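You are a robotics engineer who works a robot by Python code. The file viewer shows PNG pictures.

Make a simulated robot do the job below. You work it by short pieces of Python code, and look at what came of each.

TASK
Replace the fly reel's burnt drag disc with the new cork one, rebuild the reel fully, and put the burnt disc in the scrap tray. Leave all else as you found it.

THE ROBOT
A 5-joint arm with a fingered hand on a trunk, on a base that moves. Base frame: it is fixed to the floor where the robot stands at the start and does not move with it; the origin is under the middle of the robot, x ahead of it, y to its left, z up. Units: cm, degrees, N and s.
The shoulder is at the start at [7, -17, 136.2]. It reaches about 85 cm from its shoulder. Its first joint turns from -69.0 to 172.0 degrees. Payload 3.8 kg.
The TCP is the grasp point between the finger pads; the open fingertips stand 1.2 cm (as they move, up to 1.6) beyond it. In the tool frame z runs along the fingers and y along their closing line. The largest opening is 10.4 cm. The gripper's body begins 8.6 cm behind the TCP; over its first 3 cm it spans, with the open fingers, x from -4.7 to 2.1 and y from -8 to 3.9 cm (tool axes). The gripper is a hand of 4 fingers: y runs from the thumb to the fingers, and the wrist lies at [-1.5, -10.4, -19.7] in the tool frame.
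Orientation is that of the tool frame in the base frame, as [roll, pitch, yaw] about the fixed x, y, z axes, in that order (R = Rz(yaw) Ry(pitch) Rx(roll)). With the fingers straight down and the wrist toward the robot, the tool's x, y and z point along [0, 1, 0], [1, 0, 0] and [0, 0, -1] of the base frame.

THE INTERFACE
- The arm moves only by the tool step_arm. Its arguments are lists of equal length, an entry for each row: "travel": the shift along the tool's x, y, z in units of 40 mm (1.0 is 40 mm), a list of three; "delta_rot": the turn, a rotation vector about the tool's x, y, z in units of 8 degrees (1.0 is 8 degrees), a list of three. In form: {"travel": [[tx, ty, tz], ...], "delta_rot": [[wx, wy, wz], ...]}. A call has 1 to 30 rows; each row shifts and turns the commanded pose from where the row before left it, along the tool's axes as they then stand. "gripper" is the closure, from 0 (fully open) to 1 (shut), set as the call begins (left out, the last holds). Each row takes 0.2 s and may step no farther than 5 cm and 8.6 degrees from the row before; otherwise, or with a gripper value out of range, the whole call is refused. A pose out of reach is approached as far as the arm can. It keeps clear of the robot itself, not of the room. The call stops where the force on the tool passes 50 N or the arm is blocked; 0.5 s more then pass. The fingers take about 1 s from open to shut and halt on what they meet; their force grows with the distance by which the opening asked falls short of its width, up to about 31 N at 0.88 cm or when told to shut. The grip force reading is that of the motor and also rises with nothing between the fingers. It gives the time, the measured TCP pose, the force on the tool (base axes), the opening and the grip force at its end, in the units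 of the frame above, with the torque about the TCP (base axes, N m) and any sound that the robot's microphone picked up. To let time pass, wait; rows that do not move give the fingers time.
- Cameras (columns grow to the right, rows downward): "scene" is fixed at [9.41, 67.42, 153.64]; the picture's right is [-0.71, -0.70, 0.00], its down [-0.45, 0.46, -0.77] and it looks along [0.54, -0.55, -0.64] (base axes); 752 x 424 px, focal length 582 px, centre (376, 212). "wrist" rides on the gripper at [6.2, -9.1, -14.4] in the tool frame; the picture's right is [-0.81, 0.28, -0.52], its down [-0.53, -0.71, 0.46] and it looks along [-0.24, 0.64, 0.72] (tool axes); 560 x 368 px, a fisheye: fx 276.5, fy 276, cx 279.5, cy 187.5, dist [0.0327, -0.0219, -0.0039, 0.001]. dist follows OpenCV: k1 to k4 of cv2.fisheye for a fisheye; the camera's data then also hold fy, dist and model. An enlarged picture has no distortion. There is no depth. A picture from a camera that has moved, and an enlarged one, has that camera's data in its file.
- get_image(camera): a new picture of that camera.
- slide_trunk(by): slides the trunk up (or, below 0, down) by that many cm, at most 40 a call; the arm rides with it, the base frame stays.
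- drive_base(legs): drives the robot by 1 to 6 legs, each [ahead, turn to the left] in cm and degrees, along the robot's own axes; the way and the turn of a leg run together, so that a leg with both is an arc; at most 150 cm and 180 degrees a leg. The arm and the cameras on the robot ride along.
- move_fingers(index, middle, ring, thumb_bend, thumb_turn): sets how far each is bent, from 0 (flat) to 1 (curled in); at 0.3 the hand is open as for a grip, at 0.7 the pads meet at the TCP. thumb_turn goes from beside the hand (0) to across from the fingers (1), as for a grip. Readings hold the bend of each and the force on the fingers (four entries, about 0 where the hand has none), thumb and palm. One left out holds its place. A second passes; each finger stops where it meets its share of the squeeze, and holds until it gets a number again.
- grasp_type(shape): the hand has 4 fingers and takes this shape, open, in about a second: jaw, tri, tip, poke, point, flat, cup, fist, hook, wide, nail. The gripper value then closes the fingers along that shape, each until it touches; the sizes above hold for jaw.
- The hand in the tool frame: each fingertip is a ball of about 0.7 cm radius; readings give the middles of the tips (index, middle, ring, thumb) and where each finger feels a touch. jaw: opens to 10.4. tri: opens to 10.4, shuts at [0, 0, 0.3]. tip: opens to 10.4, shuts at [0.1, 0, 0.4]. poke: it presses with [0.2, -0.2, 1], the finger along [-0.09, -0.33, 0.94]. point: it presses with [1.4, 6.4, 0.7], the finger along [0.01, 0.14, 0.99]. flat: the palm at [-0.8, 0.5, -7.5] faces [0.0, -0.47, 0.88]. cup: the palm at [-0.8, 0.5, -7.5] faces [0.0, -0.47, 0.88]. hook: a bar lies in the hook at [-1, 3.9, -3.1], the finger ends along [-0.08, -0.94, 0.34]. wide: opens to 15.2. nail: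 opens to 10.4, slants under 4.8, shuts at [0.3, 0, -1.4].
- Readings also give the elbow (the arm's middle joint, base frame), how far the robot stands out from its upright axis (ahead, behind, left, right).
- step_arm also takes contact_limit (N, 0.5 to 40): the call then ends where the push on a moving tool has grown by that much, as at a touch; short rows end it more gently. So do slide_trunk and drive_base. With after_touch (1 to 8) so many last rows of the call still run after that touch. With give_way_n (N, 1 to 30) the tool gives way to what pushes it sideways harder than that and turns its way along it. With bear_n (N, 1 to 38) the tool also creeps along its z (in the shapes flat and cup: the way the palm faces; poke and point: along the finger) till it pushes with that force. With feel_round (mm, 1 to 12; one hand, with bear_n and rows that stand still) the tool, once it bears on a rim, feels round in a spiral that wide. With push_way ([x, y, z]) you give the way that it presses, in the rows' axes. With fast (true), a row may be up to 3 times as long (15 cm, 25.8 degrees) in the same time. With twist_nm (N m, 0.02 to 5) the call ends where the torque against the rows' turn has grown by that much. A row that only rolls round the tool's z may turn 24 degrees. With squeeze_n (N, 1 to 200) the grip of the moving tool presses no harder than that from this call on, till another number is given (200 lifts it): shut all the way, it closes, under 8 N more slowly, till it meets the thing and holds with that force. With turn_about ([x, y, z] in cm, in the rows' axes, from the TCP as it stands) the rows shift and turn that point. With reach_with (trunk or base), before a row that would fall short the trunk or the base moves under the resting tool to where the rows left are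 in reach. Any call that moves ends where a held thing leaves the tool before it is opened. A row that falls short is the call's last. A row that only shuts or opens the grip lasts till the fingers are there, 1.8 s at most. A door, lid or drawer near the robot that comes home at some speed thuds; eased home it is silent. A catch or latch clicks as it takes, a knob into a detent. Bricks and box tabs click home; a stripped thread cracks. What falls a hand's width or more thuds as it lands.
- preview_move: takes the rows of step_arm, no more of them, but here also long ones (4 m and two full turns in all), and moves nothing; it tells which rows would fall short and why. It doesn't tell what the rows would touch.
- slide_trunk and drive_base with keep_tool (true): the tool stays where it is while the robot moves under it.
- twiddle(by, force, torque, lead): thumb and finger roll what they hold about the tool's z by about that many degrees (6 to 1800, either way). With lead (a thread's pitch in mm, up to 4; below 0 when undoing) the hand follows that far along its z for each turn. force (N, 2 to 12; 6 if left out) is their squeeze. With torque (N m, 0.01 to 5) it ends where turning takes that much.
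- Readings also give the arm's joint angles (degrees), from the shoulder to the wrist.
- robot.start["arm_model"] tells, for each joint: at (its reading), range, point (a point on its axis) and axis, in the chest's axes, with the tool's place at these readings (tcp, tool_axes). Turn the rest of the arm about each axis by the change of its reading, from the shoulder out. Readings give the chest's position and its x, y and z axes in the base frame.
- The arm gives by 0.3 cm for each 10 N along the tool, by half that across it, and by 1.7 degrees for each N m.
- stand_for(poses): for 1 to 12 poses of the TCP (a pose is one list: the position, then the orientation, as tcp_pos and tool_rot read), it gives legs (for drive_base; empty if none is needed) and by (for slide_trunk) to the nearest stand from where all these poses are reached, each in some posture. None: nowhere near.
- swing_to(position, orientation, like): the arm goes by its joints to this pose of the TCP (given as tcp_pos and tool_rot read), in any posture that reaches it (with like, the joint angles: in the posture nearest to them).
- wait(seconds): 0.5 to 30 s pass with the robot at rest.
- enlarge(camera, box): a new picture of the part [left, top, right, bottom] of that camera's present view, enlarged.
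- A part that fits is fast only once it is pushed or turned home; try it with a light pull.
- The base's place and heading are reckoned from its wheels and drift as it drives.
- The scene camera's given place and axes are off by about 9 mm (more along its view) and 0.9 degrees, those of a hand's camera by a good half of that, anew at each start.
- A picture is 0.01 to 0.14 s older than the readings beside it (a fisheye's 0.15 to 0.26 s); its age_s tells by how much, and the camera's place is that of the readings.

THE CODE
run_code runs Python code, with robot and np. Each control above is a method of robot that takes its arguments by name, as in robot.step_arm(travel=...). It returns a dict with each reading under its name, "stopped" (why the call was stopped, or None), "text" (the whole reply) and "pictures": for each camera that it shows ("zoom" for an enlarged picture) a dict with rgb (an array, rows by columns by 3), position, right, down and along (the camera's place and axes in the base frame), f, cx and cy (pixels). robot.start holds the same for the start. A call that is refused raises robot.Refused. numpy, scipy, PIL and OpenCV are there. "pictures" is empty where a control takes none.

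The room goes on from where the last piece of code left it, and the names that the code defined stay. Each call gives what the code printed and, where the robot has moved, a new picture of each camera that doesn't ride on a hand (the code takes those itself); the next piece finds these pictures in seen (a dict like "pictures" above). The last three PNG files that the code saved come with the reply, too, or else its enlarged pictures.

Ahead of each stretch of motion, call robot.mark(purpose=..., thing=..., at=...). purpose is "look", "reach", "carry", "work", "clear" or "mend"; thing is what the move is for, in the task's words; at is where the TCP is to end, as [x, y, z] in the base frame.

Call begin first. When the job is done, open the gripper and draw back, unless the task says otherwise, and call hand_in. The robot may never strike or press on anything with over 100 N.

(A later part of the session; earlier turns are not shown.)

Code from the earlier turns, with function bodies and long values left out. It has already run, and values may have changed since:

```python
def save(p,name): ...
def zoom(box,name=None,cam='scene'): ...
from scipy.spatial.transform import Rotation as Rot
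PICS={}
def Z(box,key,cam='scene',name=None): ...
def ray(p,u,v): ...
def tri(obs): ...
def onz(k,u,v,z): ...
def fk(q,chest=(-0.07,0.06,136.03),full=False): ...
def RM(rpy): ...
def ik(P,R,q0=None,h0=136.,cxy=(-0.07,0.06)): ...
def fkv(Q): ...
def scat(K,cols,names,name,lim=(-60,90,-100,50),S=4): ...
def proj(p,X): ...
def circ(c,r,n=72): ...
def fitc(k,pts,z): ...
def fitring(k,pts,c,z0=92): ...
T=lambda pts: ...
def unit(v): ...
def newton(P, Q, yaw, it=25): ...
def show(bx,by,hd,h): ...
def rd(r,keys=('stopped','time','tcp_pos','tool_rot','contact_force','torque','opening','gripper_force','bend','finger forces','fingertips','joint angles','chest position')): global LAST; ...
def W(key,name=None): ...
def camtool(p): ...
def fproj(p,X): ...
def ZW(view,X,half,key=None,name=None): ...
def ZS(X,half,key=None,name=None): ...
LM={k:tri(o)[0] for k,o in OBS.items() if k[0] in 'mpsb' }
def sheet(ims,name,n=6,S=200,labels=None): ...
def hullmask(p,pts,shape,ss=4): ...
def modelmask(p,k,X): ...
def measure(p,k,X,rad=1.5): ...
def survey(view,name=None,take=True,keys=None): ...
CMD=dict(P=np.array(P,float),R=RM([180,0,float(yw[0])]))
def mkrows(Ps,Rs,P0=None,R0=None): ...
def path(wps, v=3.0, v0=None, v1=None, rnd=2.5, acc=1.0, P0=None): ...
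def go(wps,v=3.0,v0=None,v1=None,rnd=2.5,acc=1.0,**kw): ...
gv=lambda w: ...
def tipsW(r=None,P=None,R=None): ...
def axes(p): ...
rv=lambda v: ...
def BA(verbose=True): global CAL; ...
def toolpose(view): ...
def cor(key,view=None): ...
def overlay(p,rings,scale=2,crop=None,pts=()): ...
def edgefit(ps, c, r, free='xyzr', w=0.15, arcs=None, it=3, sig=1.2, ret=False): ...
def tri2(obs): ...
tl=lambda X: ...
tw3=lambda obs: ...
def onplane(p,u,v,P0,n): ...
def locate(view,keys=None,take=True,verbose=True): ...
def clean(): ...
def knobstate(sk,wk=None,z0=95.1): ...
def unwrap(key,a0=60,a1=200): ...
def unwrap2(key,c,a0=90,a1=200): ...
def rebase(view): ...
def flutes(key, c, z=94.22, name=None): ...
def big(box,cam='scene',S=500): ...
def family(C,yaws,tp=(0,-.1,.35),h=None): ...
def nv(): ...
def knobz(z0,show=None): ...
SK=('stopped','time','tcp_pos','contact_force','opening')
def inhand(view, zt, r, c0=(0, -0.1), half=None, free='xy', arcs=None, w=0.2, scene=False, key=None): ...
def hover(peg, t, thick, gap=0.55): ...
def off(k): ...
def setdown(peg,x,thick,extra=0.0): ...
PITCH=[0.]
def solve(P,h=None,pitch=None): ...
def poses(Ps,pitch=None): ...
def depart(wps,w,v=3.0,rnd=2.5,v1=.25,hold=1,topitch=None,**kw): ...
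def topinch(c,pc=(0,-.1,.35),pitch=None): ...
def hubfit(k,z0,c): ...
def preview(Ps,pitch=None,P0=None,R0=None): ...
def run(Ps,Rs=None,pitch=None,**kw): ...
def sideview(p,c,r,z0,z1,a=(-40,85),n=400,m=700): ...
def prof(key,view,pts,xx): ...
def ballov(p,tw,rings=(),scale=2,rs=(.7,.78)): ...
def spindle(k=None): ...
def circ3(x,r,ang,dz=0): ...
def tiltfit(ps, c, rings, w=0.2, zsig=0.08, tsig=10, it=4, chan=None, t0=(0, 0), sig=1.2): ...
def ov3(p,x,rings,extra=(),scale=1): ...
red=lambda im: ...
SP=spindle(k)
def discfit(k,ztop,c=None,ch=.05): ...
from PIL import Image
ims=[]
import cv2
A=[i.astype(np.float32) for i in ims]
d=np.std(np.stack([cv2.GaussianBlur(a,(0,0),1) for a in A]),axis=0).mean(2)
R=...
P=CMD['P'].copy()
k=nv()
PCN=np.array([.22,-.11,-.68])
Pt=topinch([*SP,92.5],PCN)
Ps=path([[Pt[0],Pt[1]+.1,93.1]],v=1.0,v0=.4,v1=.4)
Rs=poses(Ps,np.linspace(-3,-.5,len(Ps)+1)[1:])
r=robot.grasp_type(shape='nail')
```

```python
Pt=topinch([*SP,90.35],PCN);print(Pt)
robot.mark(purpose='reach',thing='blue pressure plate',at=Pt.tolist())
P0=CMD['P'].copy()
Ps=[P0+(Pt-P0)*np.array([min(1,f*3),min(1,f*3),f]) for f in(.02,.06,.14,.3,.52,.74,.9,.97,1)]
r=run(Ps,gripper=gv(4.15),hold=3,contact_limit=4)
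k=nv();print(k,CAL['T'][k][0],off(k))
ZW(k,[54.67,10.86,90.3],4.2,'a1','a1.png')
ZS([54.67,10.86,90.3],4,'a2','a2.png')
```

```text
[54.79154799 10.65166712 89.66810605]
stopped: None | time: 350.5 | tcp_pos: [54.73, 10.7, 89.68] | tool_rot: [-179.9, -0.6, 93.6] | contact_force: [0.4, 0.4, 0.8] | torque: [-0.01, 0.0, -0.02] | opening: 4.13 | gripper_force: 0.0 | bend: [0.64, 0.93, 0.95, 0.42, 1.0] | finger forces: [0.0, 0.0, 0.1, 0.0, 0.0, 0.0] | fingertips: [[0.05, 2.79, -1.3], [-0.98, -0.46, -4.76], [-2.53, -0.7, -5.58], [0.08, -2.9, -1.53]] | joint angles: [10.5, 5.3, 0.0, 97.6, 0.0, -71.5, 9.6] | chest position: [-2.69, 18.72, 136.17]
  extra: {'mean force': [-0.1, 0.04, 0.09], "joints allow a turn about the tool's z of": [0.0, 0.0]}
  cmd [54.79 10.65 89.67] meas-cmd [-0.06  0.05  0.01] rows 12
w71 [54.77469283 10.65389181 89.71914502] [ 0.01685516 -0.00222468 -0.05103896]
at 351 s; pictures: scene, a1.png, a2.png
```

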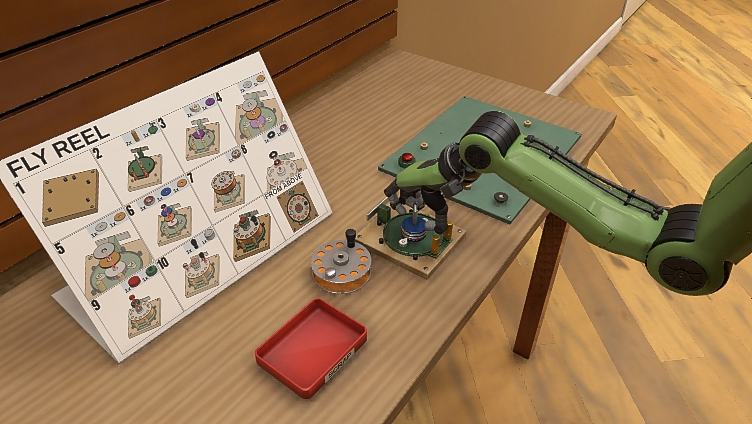

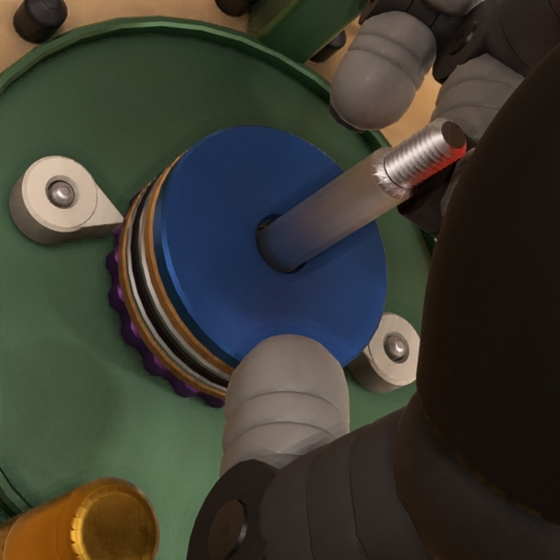

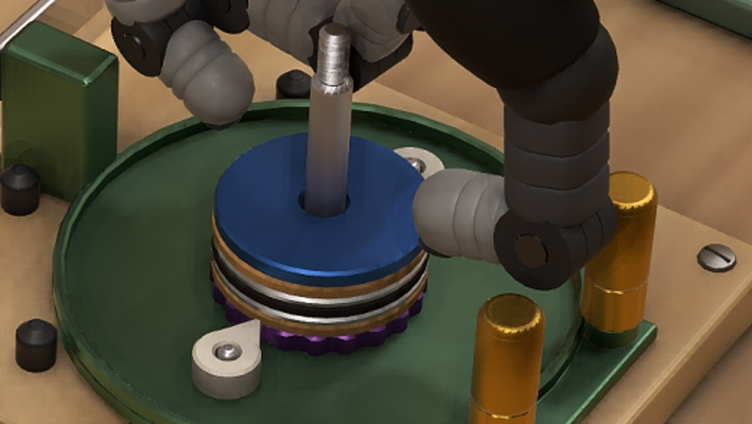

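```python
P,R=CAL['T'][k];TW=tipsW(r,P,R);print(TW)
ZS(TW[0]+[.6,0,0],1.6,'ni_s');ZS(TW[3]+[-.6,0,0],1.6,'nt_s')
ZW(k,TW[0],1.4,'ni_w');ZW(k,TW[3],1.6,'nt_w')
def br(key,g=1.6,s=1.5):
    im=(255*np.clip(PICS[key]['rgb']/255.,0,1)**(1/g)).astype(np.uint8);return cv2.resize(im,None,fx=s,fy=s,interpolation=cv2.INTER_CUBIC)
Image.fromarray(br('ni_s')).save('b1.png');Image.fromarray(br('nt_s')).save('b2.png');Image.fromarray(br('ni_w')).save('b3.png')
```

```text
[[57.56062775 10.8535446  91.01348092]
 [54.38631884  9.59823773 94.46934081]
 [54.23984512  8.02823511 95.27316742]
 [51.87931333 10.54757638 91.25627693]]
at 351 s; pictures: b1.png, b2.png, b3.png
```

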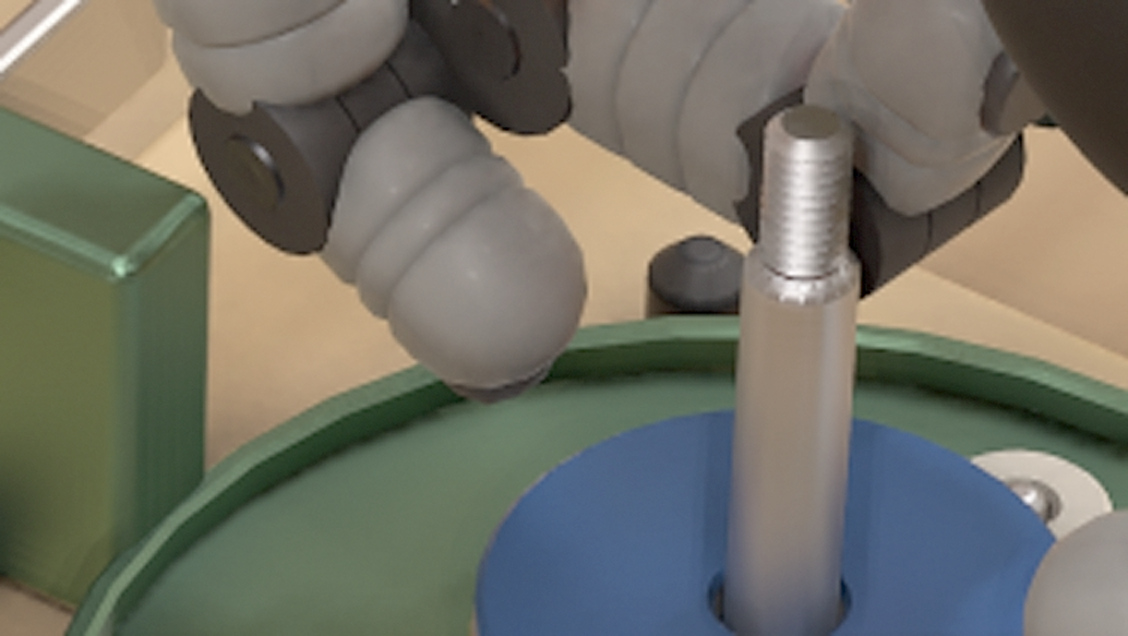

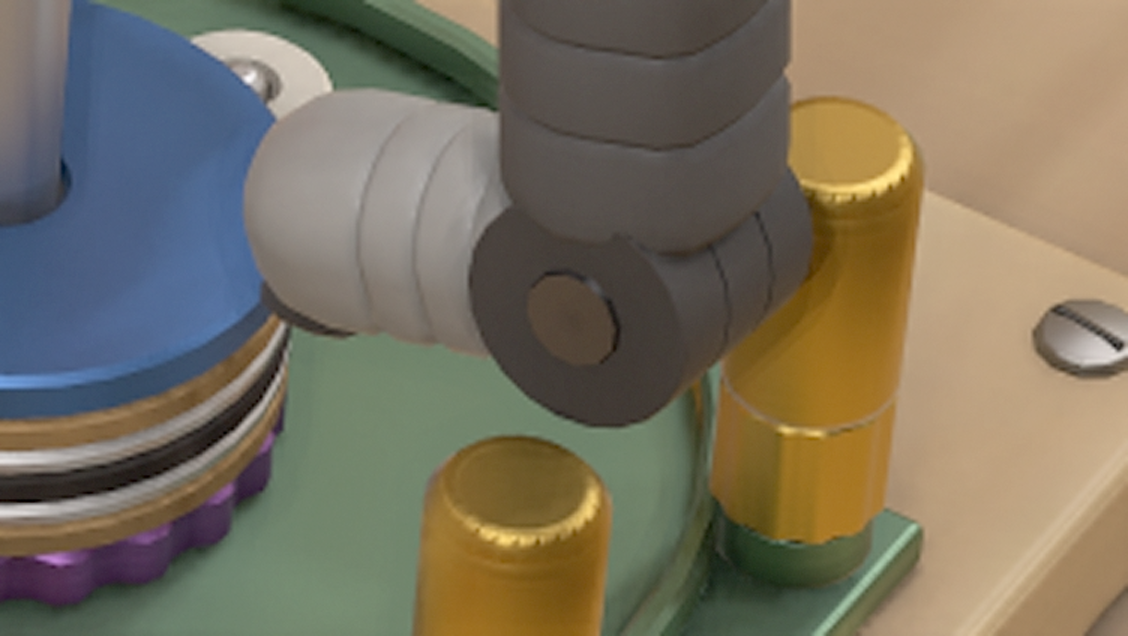

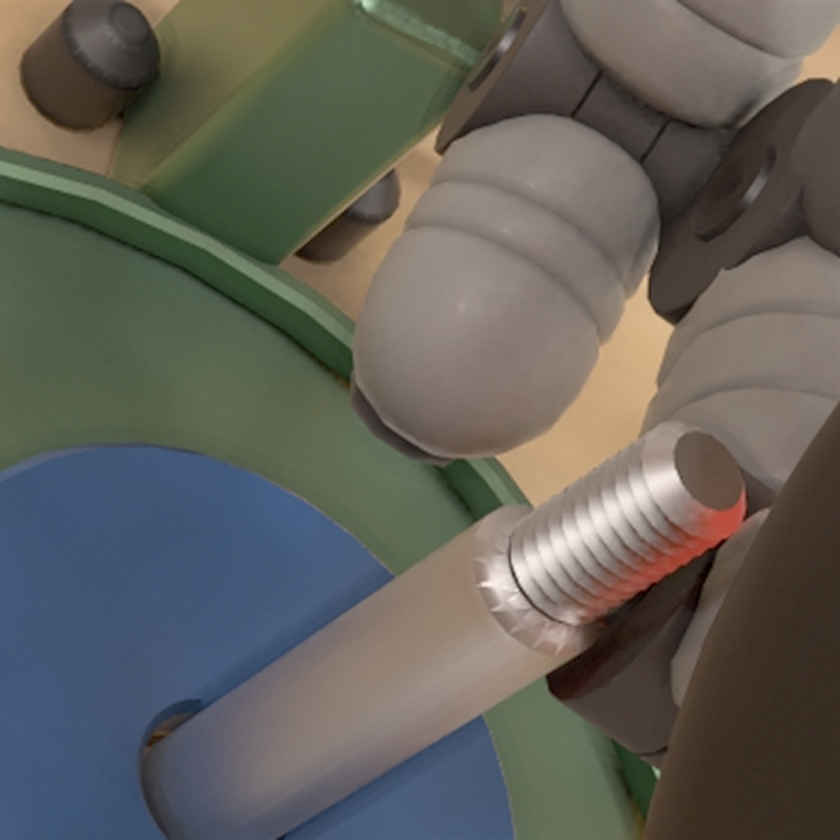

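```python
def t2(a,b):
    o=[(cor(kk,k),(u+.5)/s-.5,(v+.5)/s-.5) for kk,u,v,s in(a,b)];return tri(o)
def rep(n,X):
    e=None
    if isinstance(X,tuple): X,e=X
    print(n,np.round(X,2),'tool',(R.T@(X-P)).round(2),e)
rep('inail L',t2(('ni_s',490,401,1.5),('ni_w',352,400,1.5)))
rep('inail R',t2(('ni_s',548,375,1.5),('ni_w',440,462,1.5)))
rep('iball',t2(('ni_s',487,290,1.5),('ni_w',478,335,1.5)))
rep('iDIP',t2(('ni_s',250,168,1.5),('ni_w',497,48,1.5)))
rep('tIP',t2(('nt_s',573,316,1.5),('a1',228,526,1.)))
rep('tball',t2(('nt_s',358,205,1.5),('a1',289,396,1.)))
Image.fromarray(ballov(cor('a2'),[TW[0],TW[3]],[([*SP,89.89],2.09)],2)).save('b1.png')
Image.fromarray(ballov(cor('a1',k),[TW[0],TW[3]],[([*SP,89.89],2.09)],2)).save('b2.png')
ZW(k,[50.2,10.3,91.3],2.6,'tk_w');Image.fromarray(br('tk_w',2.0)).save('b3.png')
```

```text
inail L [57.12 11.18 90.48] tool [ 0.4   2.37 -0.76] [np.float64(0.0009846789588999548), np.float64(0.0009846789588912241)]
inail R [57.26 10.45 90.26] tool [-0.34  2.47 -0.55] [np.float64(0.05086821554678618), np.float64(0.05086821554677645)]
iball [57.48 10.87 91.13] tool [ 0.07  2.71 -1.41] [np.float64(0.03420073986163156), np.float64(0.03420073986166085)]
iDIP [59.06 11.58 91.66] tool [ 0.7   4.33 -1.94] [np.float64(0.015332369481506356), np.float64(0.015332369481484611)]
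tIP [49.61 11.04 91.98] tool [ 0.71 -5.14 -2.25] [np.float64(0.013641479083747647), np.float64(0.013641479083763236)]
tball [51.82 10.53 91.27] tool [ 0.06 -2.96 -1.54] [np.float64(0.014996360408633167), np.float64(0.014996360408640212)]
at 351 s; pictures: b1.png, b2.png, b3.png
```

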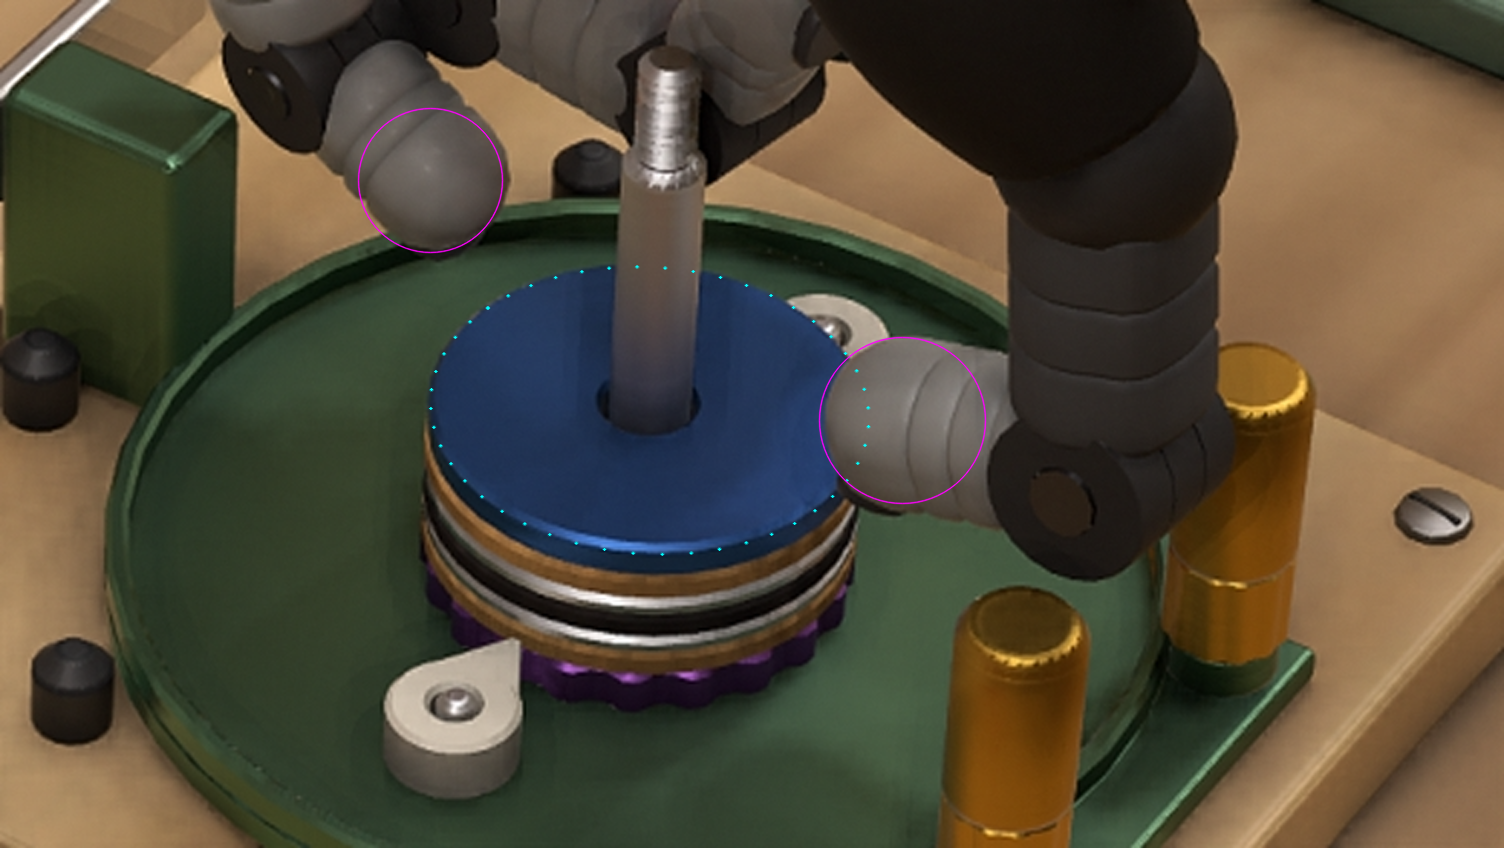

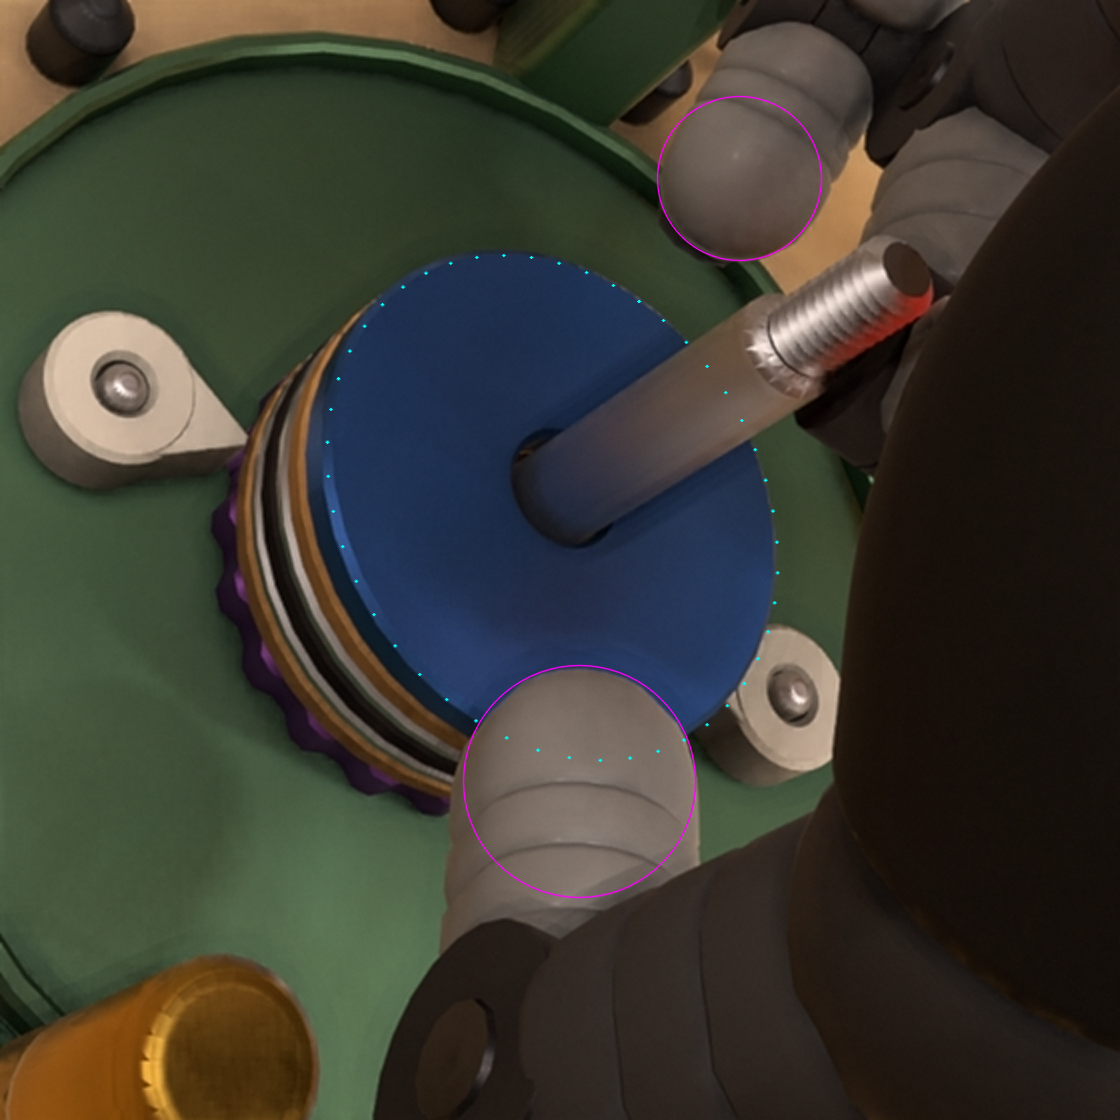

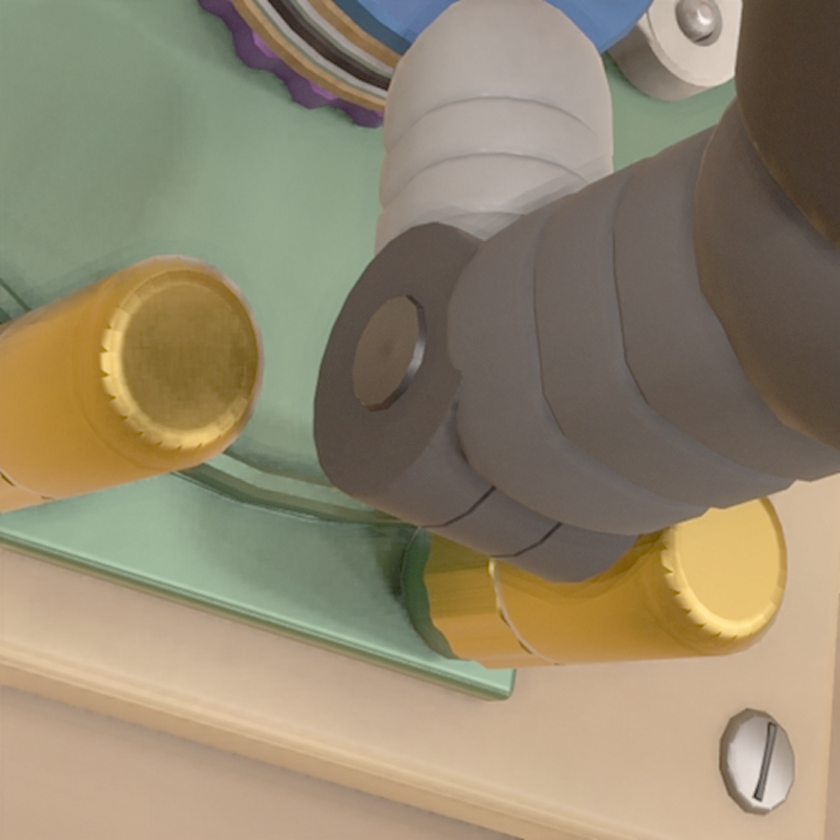

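```python
PCN=np.array([.15,-.10,-.66]);PITCH[0]=-1.0
Pt=topinch([*SP,89.68],PCN)+[0,0,-.04];print(Pt)
robot.mark(purpose='reach',thing='blue pressure plate',at=Pt.tolist())
P0=CMD['P'].copy()
r=run([P0+(Pt-P0)*f for f in(.3,.7,.92,1)],hold=2,quiet=True);rd(r,SK+('finger forces','mean force'))
r=run([Pt],hold=4,gripper=1.0,squeeze_n=3,quiet=True);rd(r,SK+('finger forces','mean force','gripper_force','fingertips','touch'))
k=nv();print(k,CAL['T'][k][0],off(k))
ZW(k,[54.67,10.86,89.8],3.6,'a1','a1.png')
ZS([54.67,10.86,90.0],3.6,'a2','a2.png')
```

```text
[54.77567652 10.72551892 88.97748266]
stopped: None | time: 352.0 | tcp_pos: [54.79, 10.76, 89.01] | contact_force: [0.3, 0.5, -0.1] | opening: 4.13 | finger forces: [0.0, 0.1, 0.0, 0.0, 0.1, 0.1] | mean force: [0.27, -0.09, -0.22]
  extra: {'mean force': [0.27, -0.09, -0.22], "joints allow a turn about the tool's z of": [0.0, 0.0]}
stopped: None | time: 353.3 | tcp_pos: [54.82, 10.74, 89.13] | contact_force: [0.5, -1.0, 2.1] | opening: 3.54 | finger forces: [0.0, 0.2, 0.1, 0.1, 0.1, 0.0] | mean force: [-0.1, -0.15, 0.63] | gripper_force: 3.0 | fingertips: [[0.27, 2.48, -1.45], [-0.93, -0.25, -5.33], [-2.46, -0.66, -6.02], [0.2, -2.55, -1.56]]
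  extra: {'mean force': [-0.1, -0.15, 0.63], "joints allow a turn about the tool's z of": [0.0, 0.0]}
w72 [54.78263545 10.74822125 89.13348072] [-0.00695893 -0.02270233 -0.15599806]
at 353 s; pictures: scene, a1.png, a2.png
```

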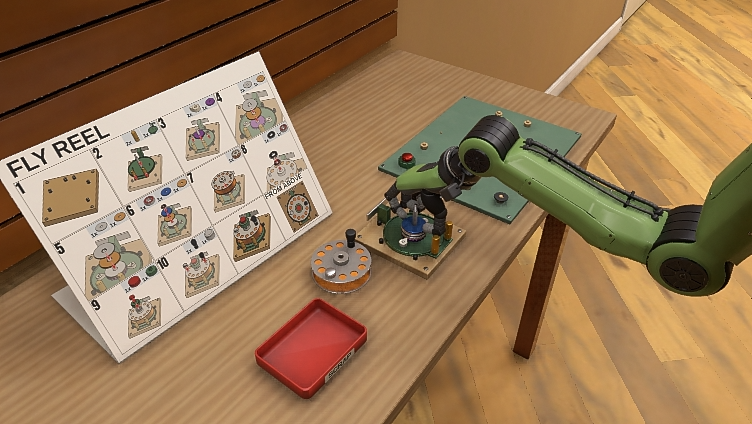

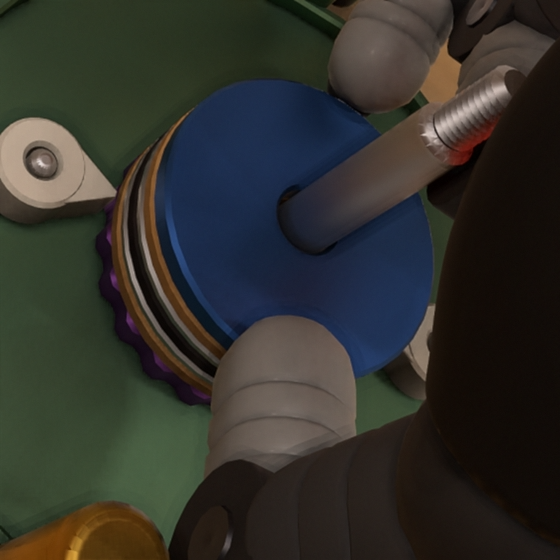

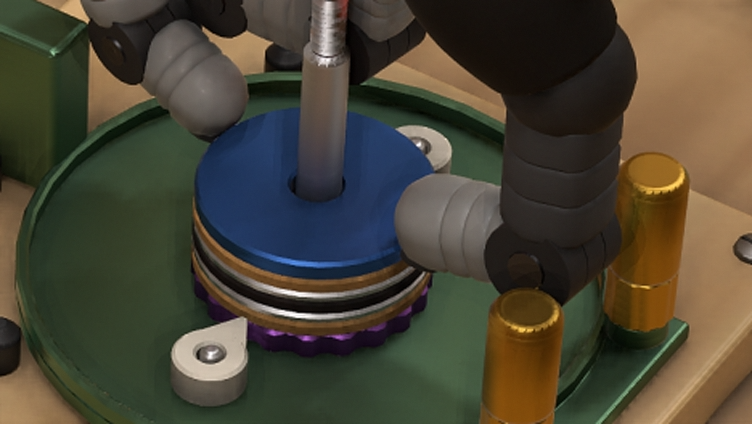

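```python
for j in range(2):
    r=robot.wait(seconds=0.5)
    print(r['time'],r['tcp_pos'],'op',r['opening'],'gf',r['gripper_force'],'F',r['contact_force'],r.get('mean force'),'ff',r['finger forces'],'\n     tips',r['fingertips'][0],r['fingertips'][3],'touch',r.get('touch'))
k=nv();print(k,CAL['T'][k][0],off(k))
ZW(k,[54.67,10.86,89.8],3.6,'a1','a1.png')
ZS([54.67,10.86,90.0],3.0,'a2','a2.png')
```

```text
353.8 [54.81, 10.73, 89.09] op 3.55 gf 0.1 F [-0.3, -0.3, 2.3] [-0.9, -0.34, 2.22] ff [0.1, 0.1, 0.0, 0.0, 0.0, 0.0] 
     tips [0.27, 2.48, -1.45] [0.2, -2.55, -1.56] touch None
354.3 [54.83, 10.75, 89.13] op 3.39 gf 2.9 F [0.4, 0.4, 1.5] [-0.35, -0.12, 2.79] ff [2.5, 0.0, 0.0, 0.0, 2.5, 0.0] 
     tips [0.19, 2.42, -1.29] [0.18, -2.63, -1.41] touch [[-0.23, 1.93, -0.67], None, None, [-0.06, -2.09, -0.76]]
w73 [54.78567085 10.75387293 89.13938187] [-0.00999433 -0.02835401 -0.16189921]
at 354 s; pictures: scene, a1.png, a2.png
```

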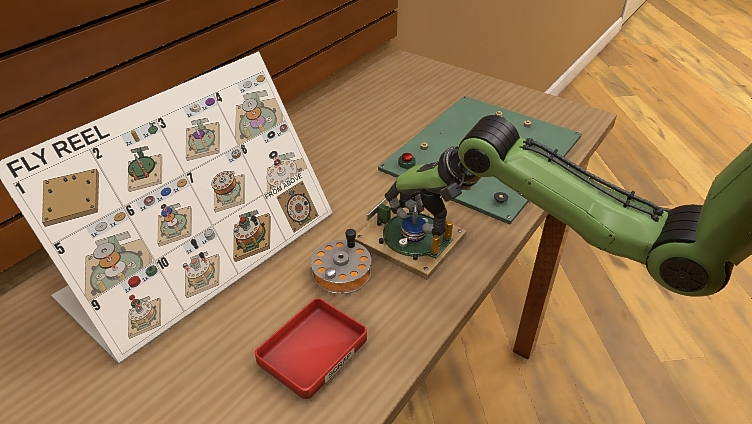

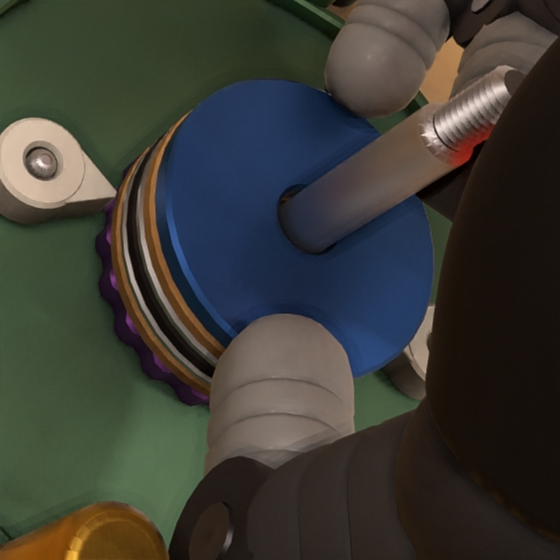

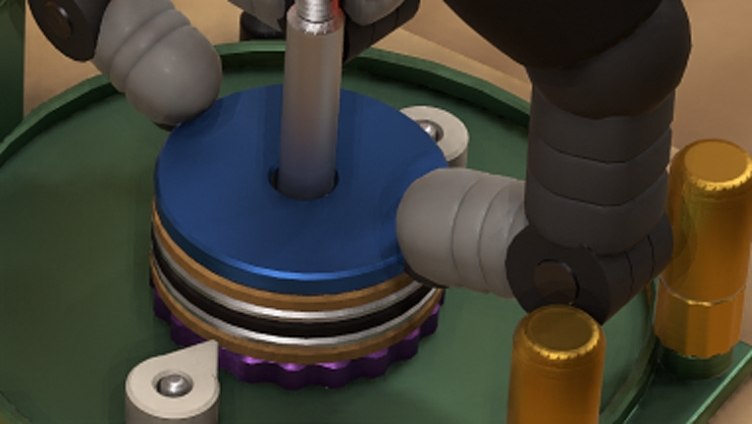

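```python
P0=CMD['P'].copy()
robot.mark(purpose='carry',thing='blue pressure plate',at=(P0+[0,0,1.3]).tolist())
r=run([P0+[0,0,d] for d in(.2,.5,.9,1.3)],hold=3,quiet=True);rd(r,SK+('finger forces','mean force','gripper_force','fingertips','touch'))
k=nv();print(k,CAL['T'][k][0],off(k))
ZW(k,[54.67,10.86,90.3],3.6,'a1','a1.png')
ZS([54.67,10.86,90.3],3.0,'a2','a2.png')
```

```text
stopped: None | time: 355.9 | tcp_pos: [54.71, 10.71, 90.19] | contact_force: [1.0, 0.3, -0.3] | opening: 3.39 | finger forces: [3.3, 0.0, 0.0, 0.1, 3.3, 0.0] | mean force: [-0.03, 0.58, -0.42] | gripper_force: 2.5 | fingertips: [[0.19, 2.42, -1.29], [-0.8, -0.34, -5.26], [-2.43, -0.57, -5.93], [0.15, -2.62, -1.49]] | touch: [[-0.28, 2.02, -0.83], None, None, [-0.06, -2.14, -0.7]]
  extra: {'mean force': [-0.03, 0.58, -0.42], 'touch': [[-0.28, 2.02, -0.83], None, None, [-0.06, -2.14, -0.7]], "joints allow a turn about the tool's z of": [0.0, 0.0]}
w74 [54.76823869 10.67316641 90.26340754] [0.00743784 0.05235251 0.01407512]
at 356 s; pictures: scene, a1.png, a2.png
```

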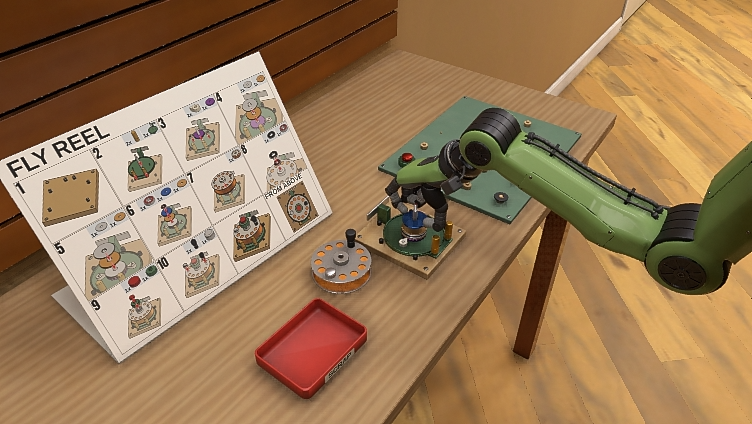

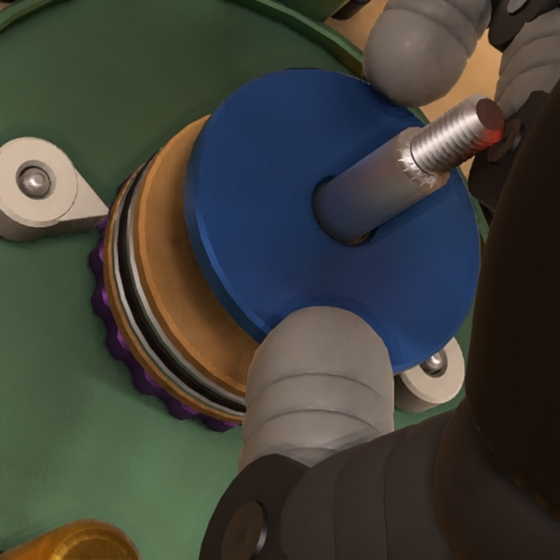

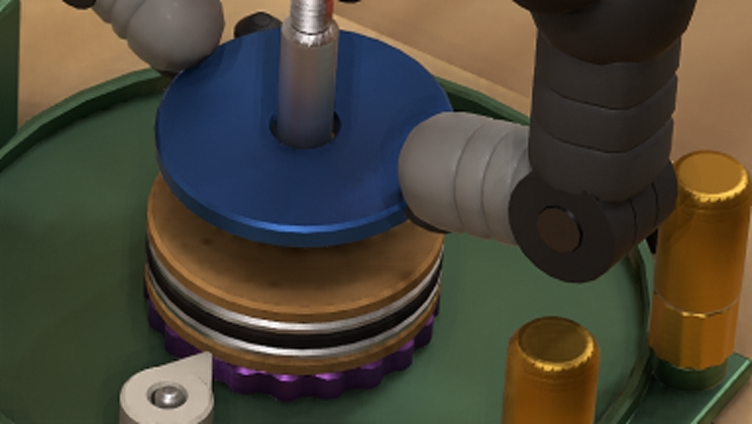

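```python
def discpose(k,c,keys=None,ch=.05,w=.18,r=2.09,hole=None,png=None,freez=True,it=4):
    # tilted circle fitted to the disc's top rim (silhouette on the far side, chamfer line on the near side is skipped)
    ps=[cor(q,k) for q in keys];x=np.r_[c,0,0].astype(float)
    def pts(x,rr,dz,a): 
        Rm=Rot.from_rotvec([x[3],x[4],0]).as_matrix();return x[:3]+np.c_[rr*np.cos(a),rr*np.sin(a),np.broadcast_to(dz,np.shape(a*rr))]@Rm.T
    return ps
print(k)
P,R=CAL['T'][k]
c=P+R@np.array([.15,-.1,-.85]);print(c)
Image.fromarray(overlay(cor('a2'),[(c,2.09),(c+[0,0,.05],2.04),(c+[0,0,.05],.52),(c-[0,0,.27],2.09)],2)).save('b1.png')
Image.fromarray(overlay(cor('a1',k),[(c,2.09),(c+[0,0,.05],2.04),(c+[0,0,.05],.52),(c-[0,0,.27],2.09)],2)).save('b2.png')
```

```text
w74
[54.66204521 10.80587825 91.11552873]
at 356 s; pictures: b1.png, b2.png
```

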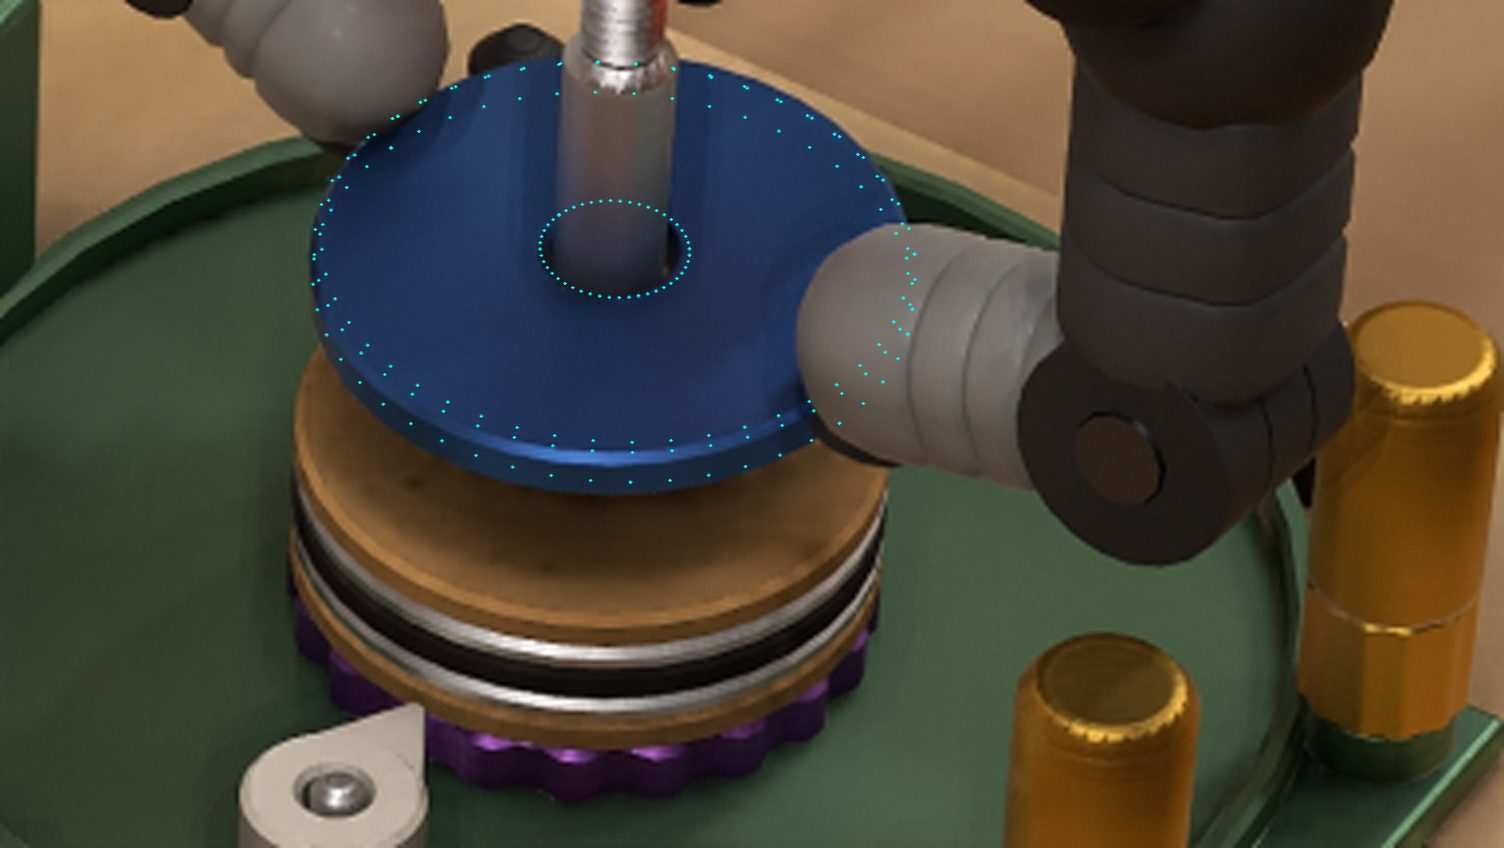

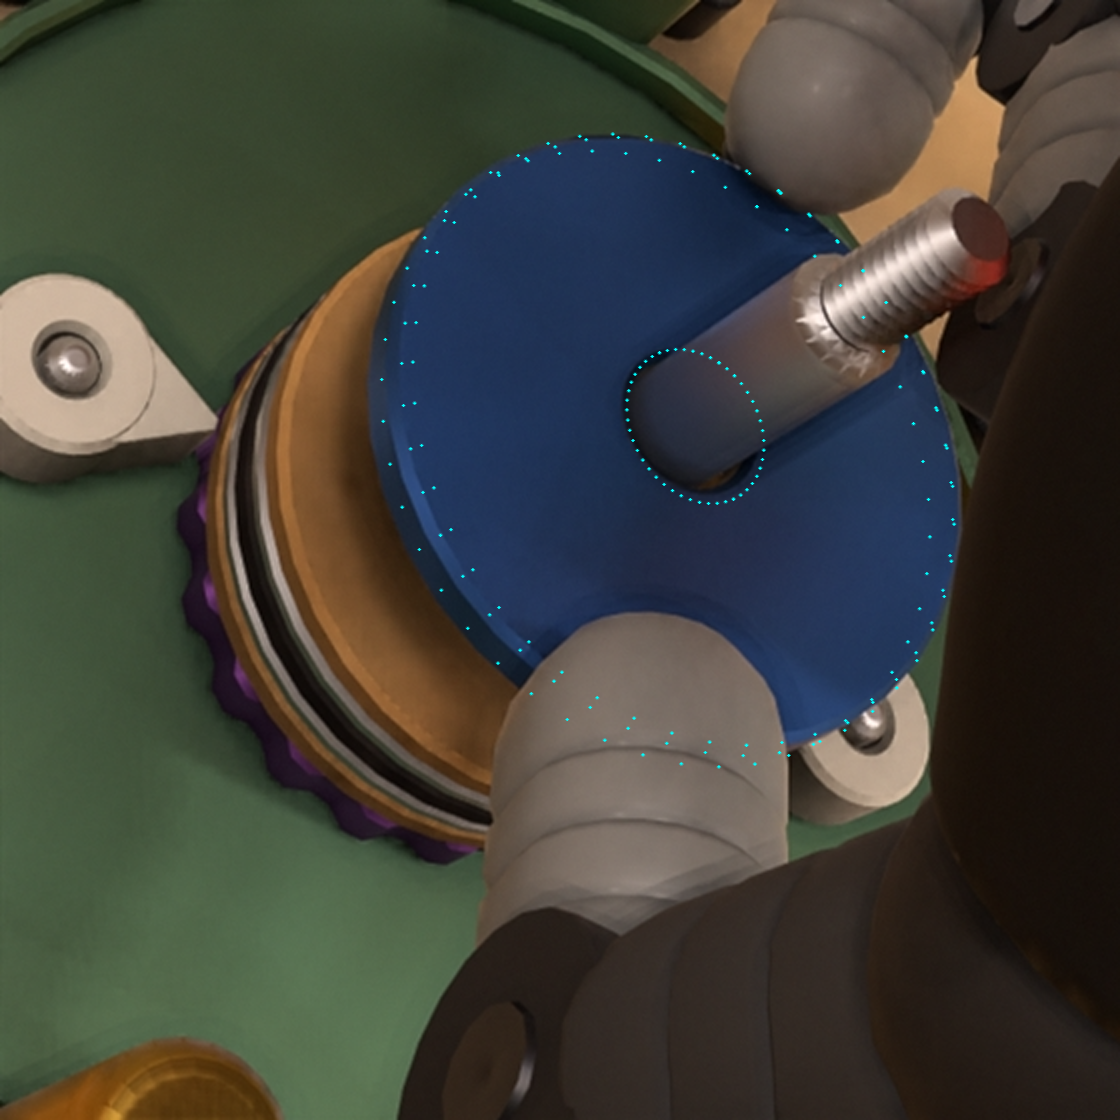

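```python
TH=dict(blue=.365,cork=.29,steel=.2,burnt=.275)
def dfit(k,c,thick,scene=True,w=.16,png=True,t0=(0,0),zsig=.1,tag='',hole=None):
    key=k+'_d'+tag;ps=[]
    if key in PICS or ZW(k,c,3.0,key): ps.append(cor(key,k))
    if scene:
        if 's'+key not in PICS: ZS(c,2.9,'s'+key)
        ps.append(cor('s'+key))
    rings=[(2.075,-.025,[(105,255)],1),(2.075,-thick+.025,[(-72,72)],1)]
    if hole: rings.append((hole,-.0,None,1))
    x,q=tiltfit(ps,c,rings,w=w,zsig=zsig,tsig=5,t0=t0);P,R=CAL['T'][k];t=R.T@(x[:3]-P)
    print('  disc top',x[:3],'tilt',x[3:].round(1),q,'tool',t.round(2))
    if png:
        o=[ov3(p,x,rings) for p in ps];h=560
        o=[cv2.resize(i,(int(i.shape[1]*h/i.shape[0]),h),interpolation=cv2.INTER_CUBIC) for i in o];Image.fromarray(np.hstack(o)).save('df.png')
    return x,t
x,t=dfit(k,c+[0,0,.05],TH['blue'],png=False)
P0=CMD['P'].copy();H5=hover('p5',t,TH['blue'],gap=.6);print(H5)
up=P0+np.r_[SP-x[:2],0]*.5
robot.mark(purpose='carry',thing='blue pressure plate',at=H5.tolist())
Ps=np.vstack([[np.r_[up[:2],P0[2]+d] for d in(.4,1.0,1.8,2.7,3.6)]])
Ps=np.vstack([Ps,path([[*up[:2],96.2],[*H5[:2],92.0],H5],v=3.0,v0=1.0,v1=.25,rnd=[1.4,3.],P0=Ps[-1])]);print(len(Ps))
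r=run(Ps,hold=3,quiet=True);rd(r,SK+('finger forces','mean force','touch'))
k=nv();print(k,CAL['T'][k][0],off(k))
P,R=CAL['T'][k];x,t=dfit(k,P+R@t,TH['blue'],hole=.49);print(LM['p5'])
```

```text
disc top [54.631 10.882 91.201] tilt [-3.9  0.4] (134, 0.78) tool [ 0.23 -0.13 -0.93]
[ 64.51670256 -12.17224169  87.93127086]
18
stopped: None | time: 360.3 | tcp_pos: [64.51, -12.19, 88.04] | contact_force: [0.2, -0.4, 0.6] | opening: 3.39 | finger forces: [3.3, 0.0, 0.0, 0.1, 3.3, 0.0] | mean force: [0.12, 0.05, 0.36] | touch: [[-0.24, 1.93, -0.75], None, None, [-0.13, -2.16, -0.78]]
  extra: {'mean force': [0.12, 0.05, 0.36], 'touch': [[-0.24, 1.93, -0.75], None, None, [-0.13, -2.16, -0.78]], "joints allow a turn about the tool's z of": [0.0, 0.0]}
w75 [ 64.50442161 -12.16218307  87.96426898] [ 0.01228095 -0.01005863 -0.03299812]
  disc top [ 64.582 -11.943  88.767] tilt [-10.8   8.7] (270, 0.67) tool [ 0.24 -0.06 -0.8 ]
[ 64.53009531 -11.92500435  87.9044712 ]
at 360 s; pictures: scene, df.png
```

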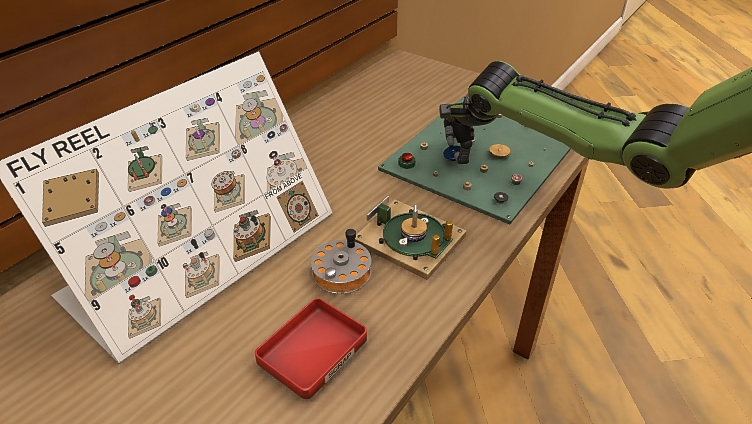

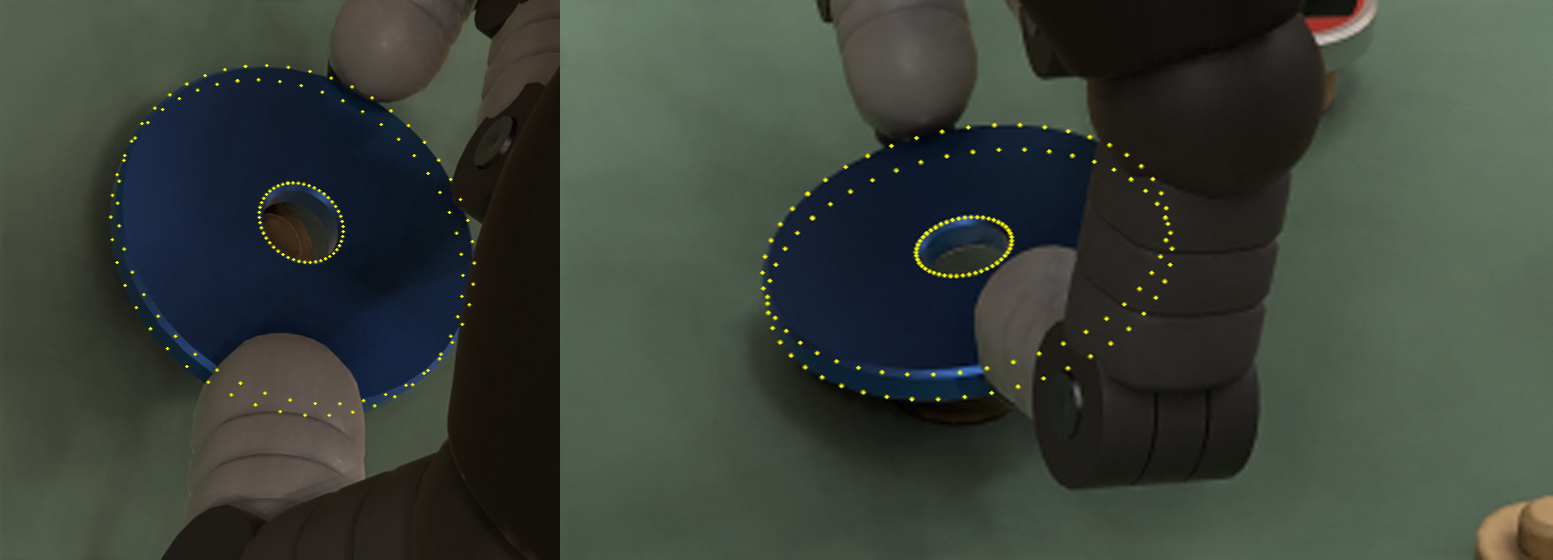

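```python
def nrm(x): return rv([x[3],x[4],0])[:,2]
xm=x[:3]-nrm(x)*TH['blue']*.6;d=np.r_[LM['p5'][:2]-xm[:2],0];print(d)
P1=CMD['P']+d;h=x[2]-TH['blue']-LM['p5'][2]
robot.mark(purpose='carry',thing='blue pressure plate',at=(P1-[0,0,h]).tolist())
r=run([P1-[0,0,h*f] for f in(.12,.45,.78,1.)],hold=3,quiet=True);rd(r,SK+('finger forces','mean force','touch'))
k=nv();print(k,CAL['T'][k][0],off(k))
P,R=CAL['T'][k];x,t=dfit(k,P+R@t,TH['blue'],hole=.49,t0=x[3:]/2);print(LM['p5'])
```

```text
[-0.01892287  0.0589523   0.        ]
stopped: None | time: 361.8 | tcp_pos: [64.58, -12.11, 87.38] | contact_force: [0.5, 0.4, -0.2] | opening: 3.41 | finger forces: [3.4, 0.0, 0.1, 0.0, 3.1, 0.0] | mean force: [0.08, 0.06, 0.02] | touch: [[-0.19, 1.99, -0.81], None, None, [-0.17, -2.09, -0.66]]
  extra: {'mean force': [0.08, 0.06, 0.02], 'touch': [[-0.19, 1.99, -0.81], None, None, [-0.17, -2.09, -0.66]], "joints allow a turn about the tool's z of": [0.0, 0.0]}
w76 [ 64.47811865 -12.06746645  87.44585163] [ 0.01966105 -0.04582294 -0.01210957]
  disc top [ 64.486 -11.871  88.357] tilt [-4.   4.2] (274, 0.69) tool [ 0.18 -0.1  -0.91]
[ 64.53009531 -11.92500435  87.9044712 ]
at 362 s; pictures: scene, df.png
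```

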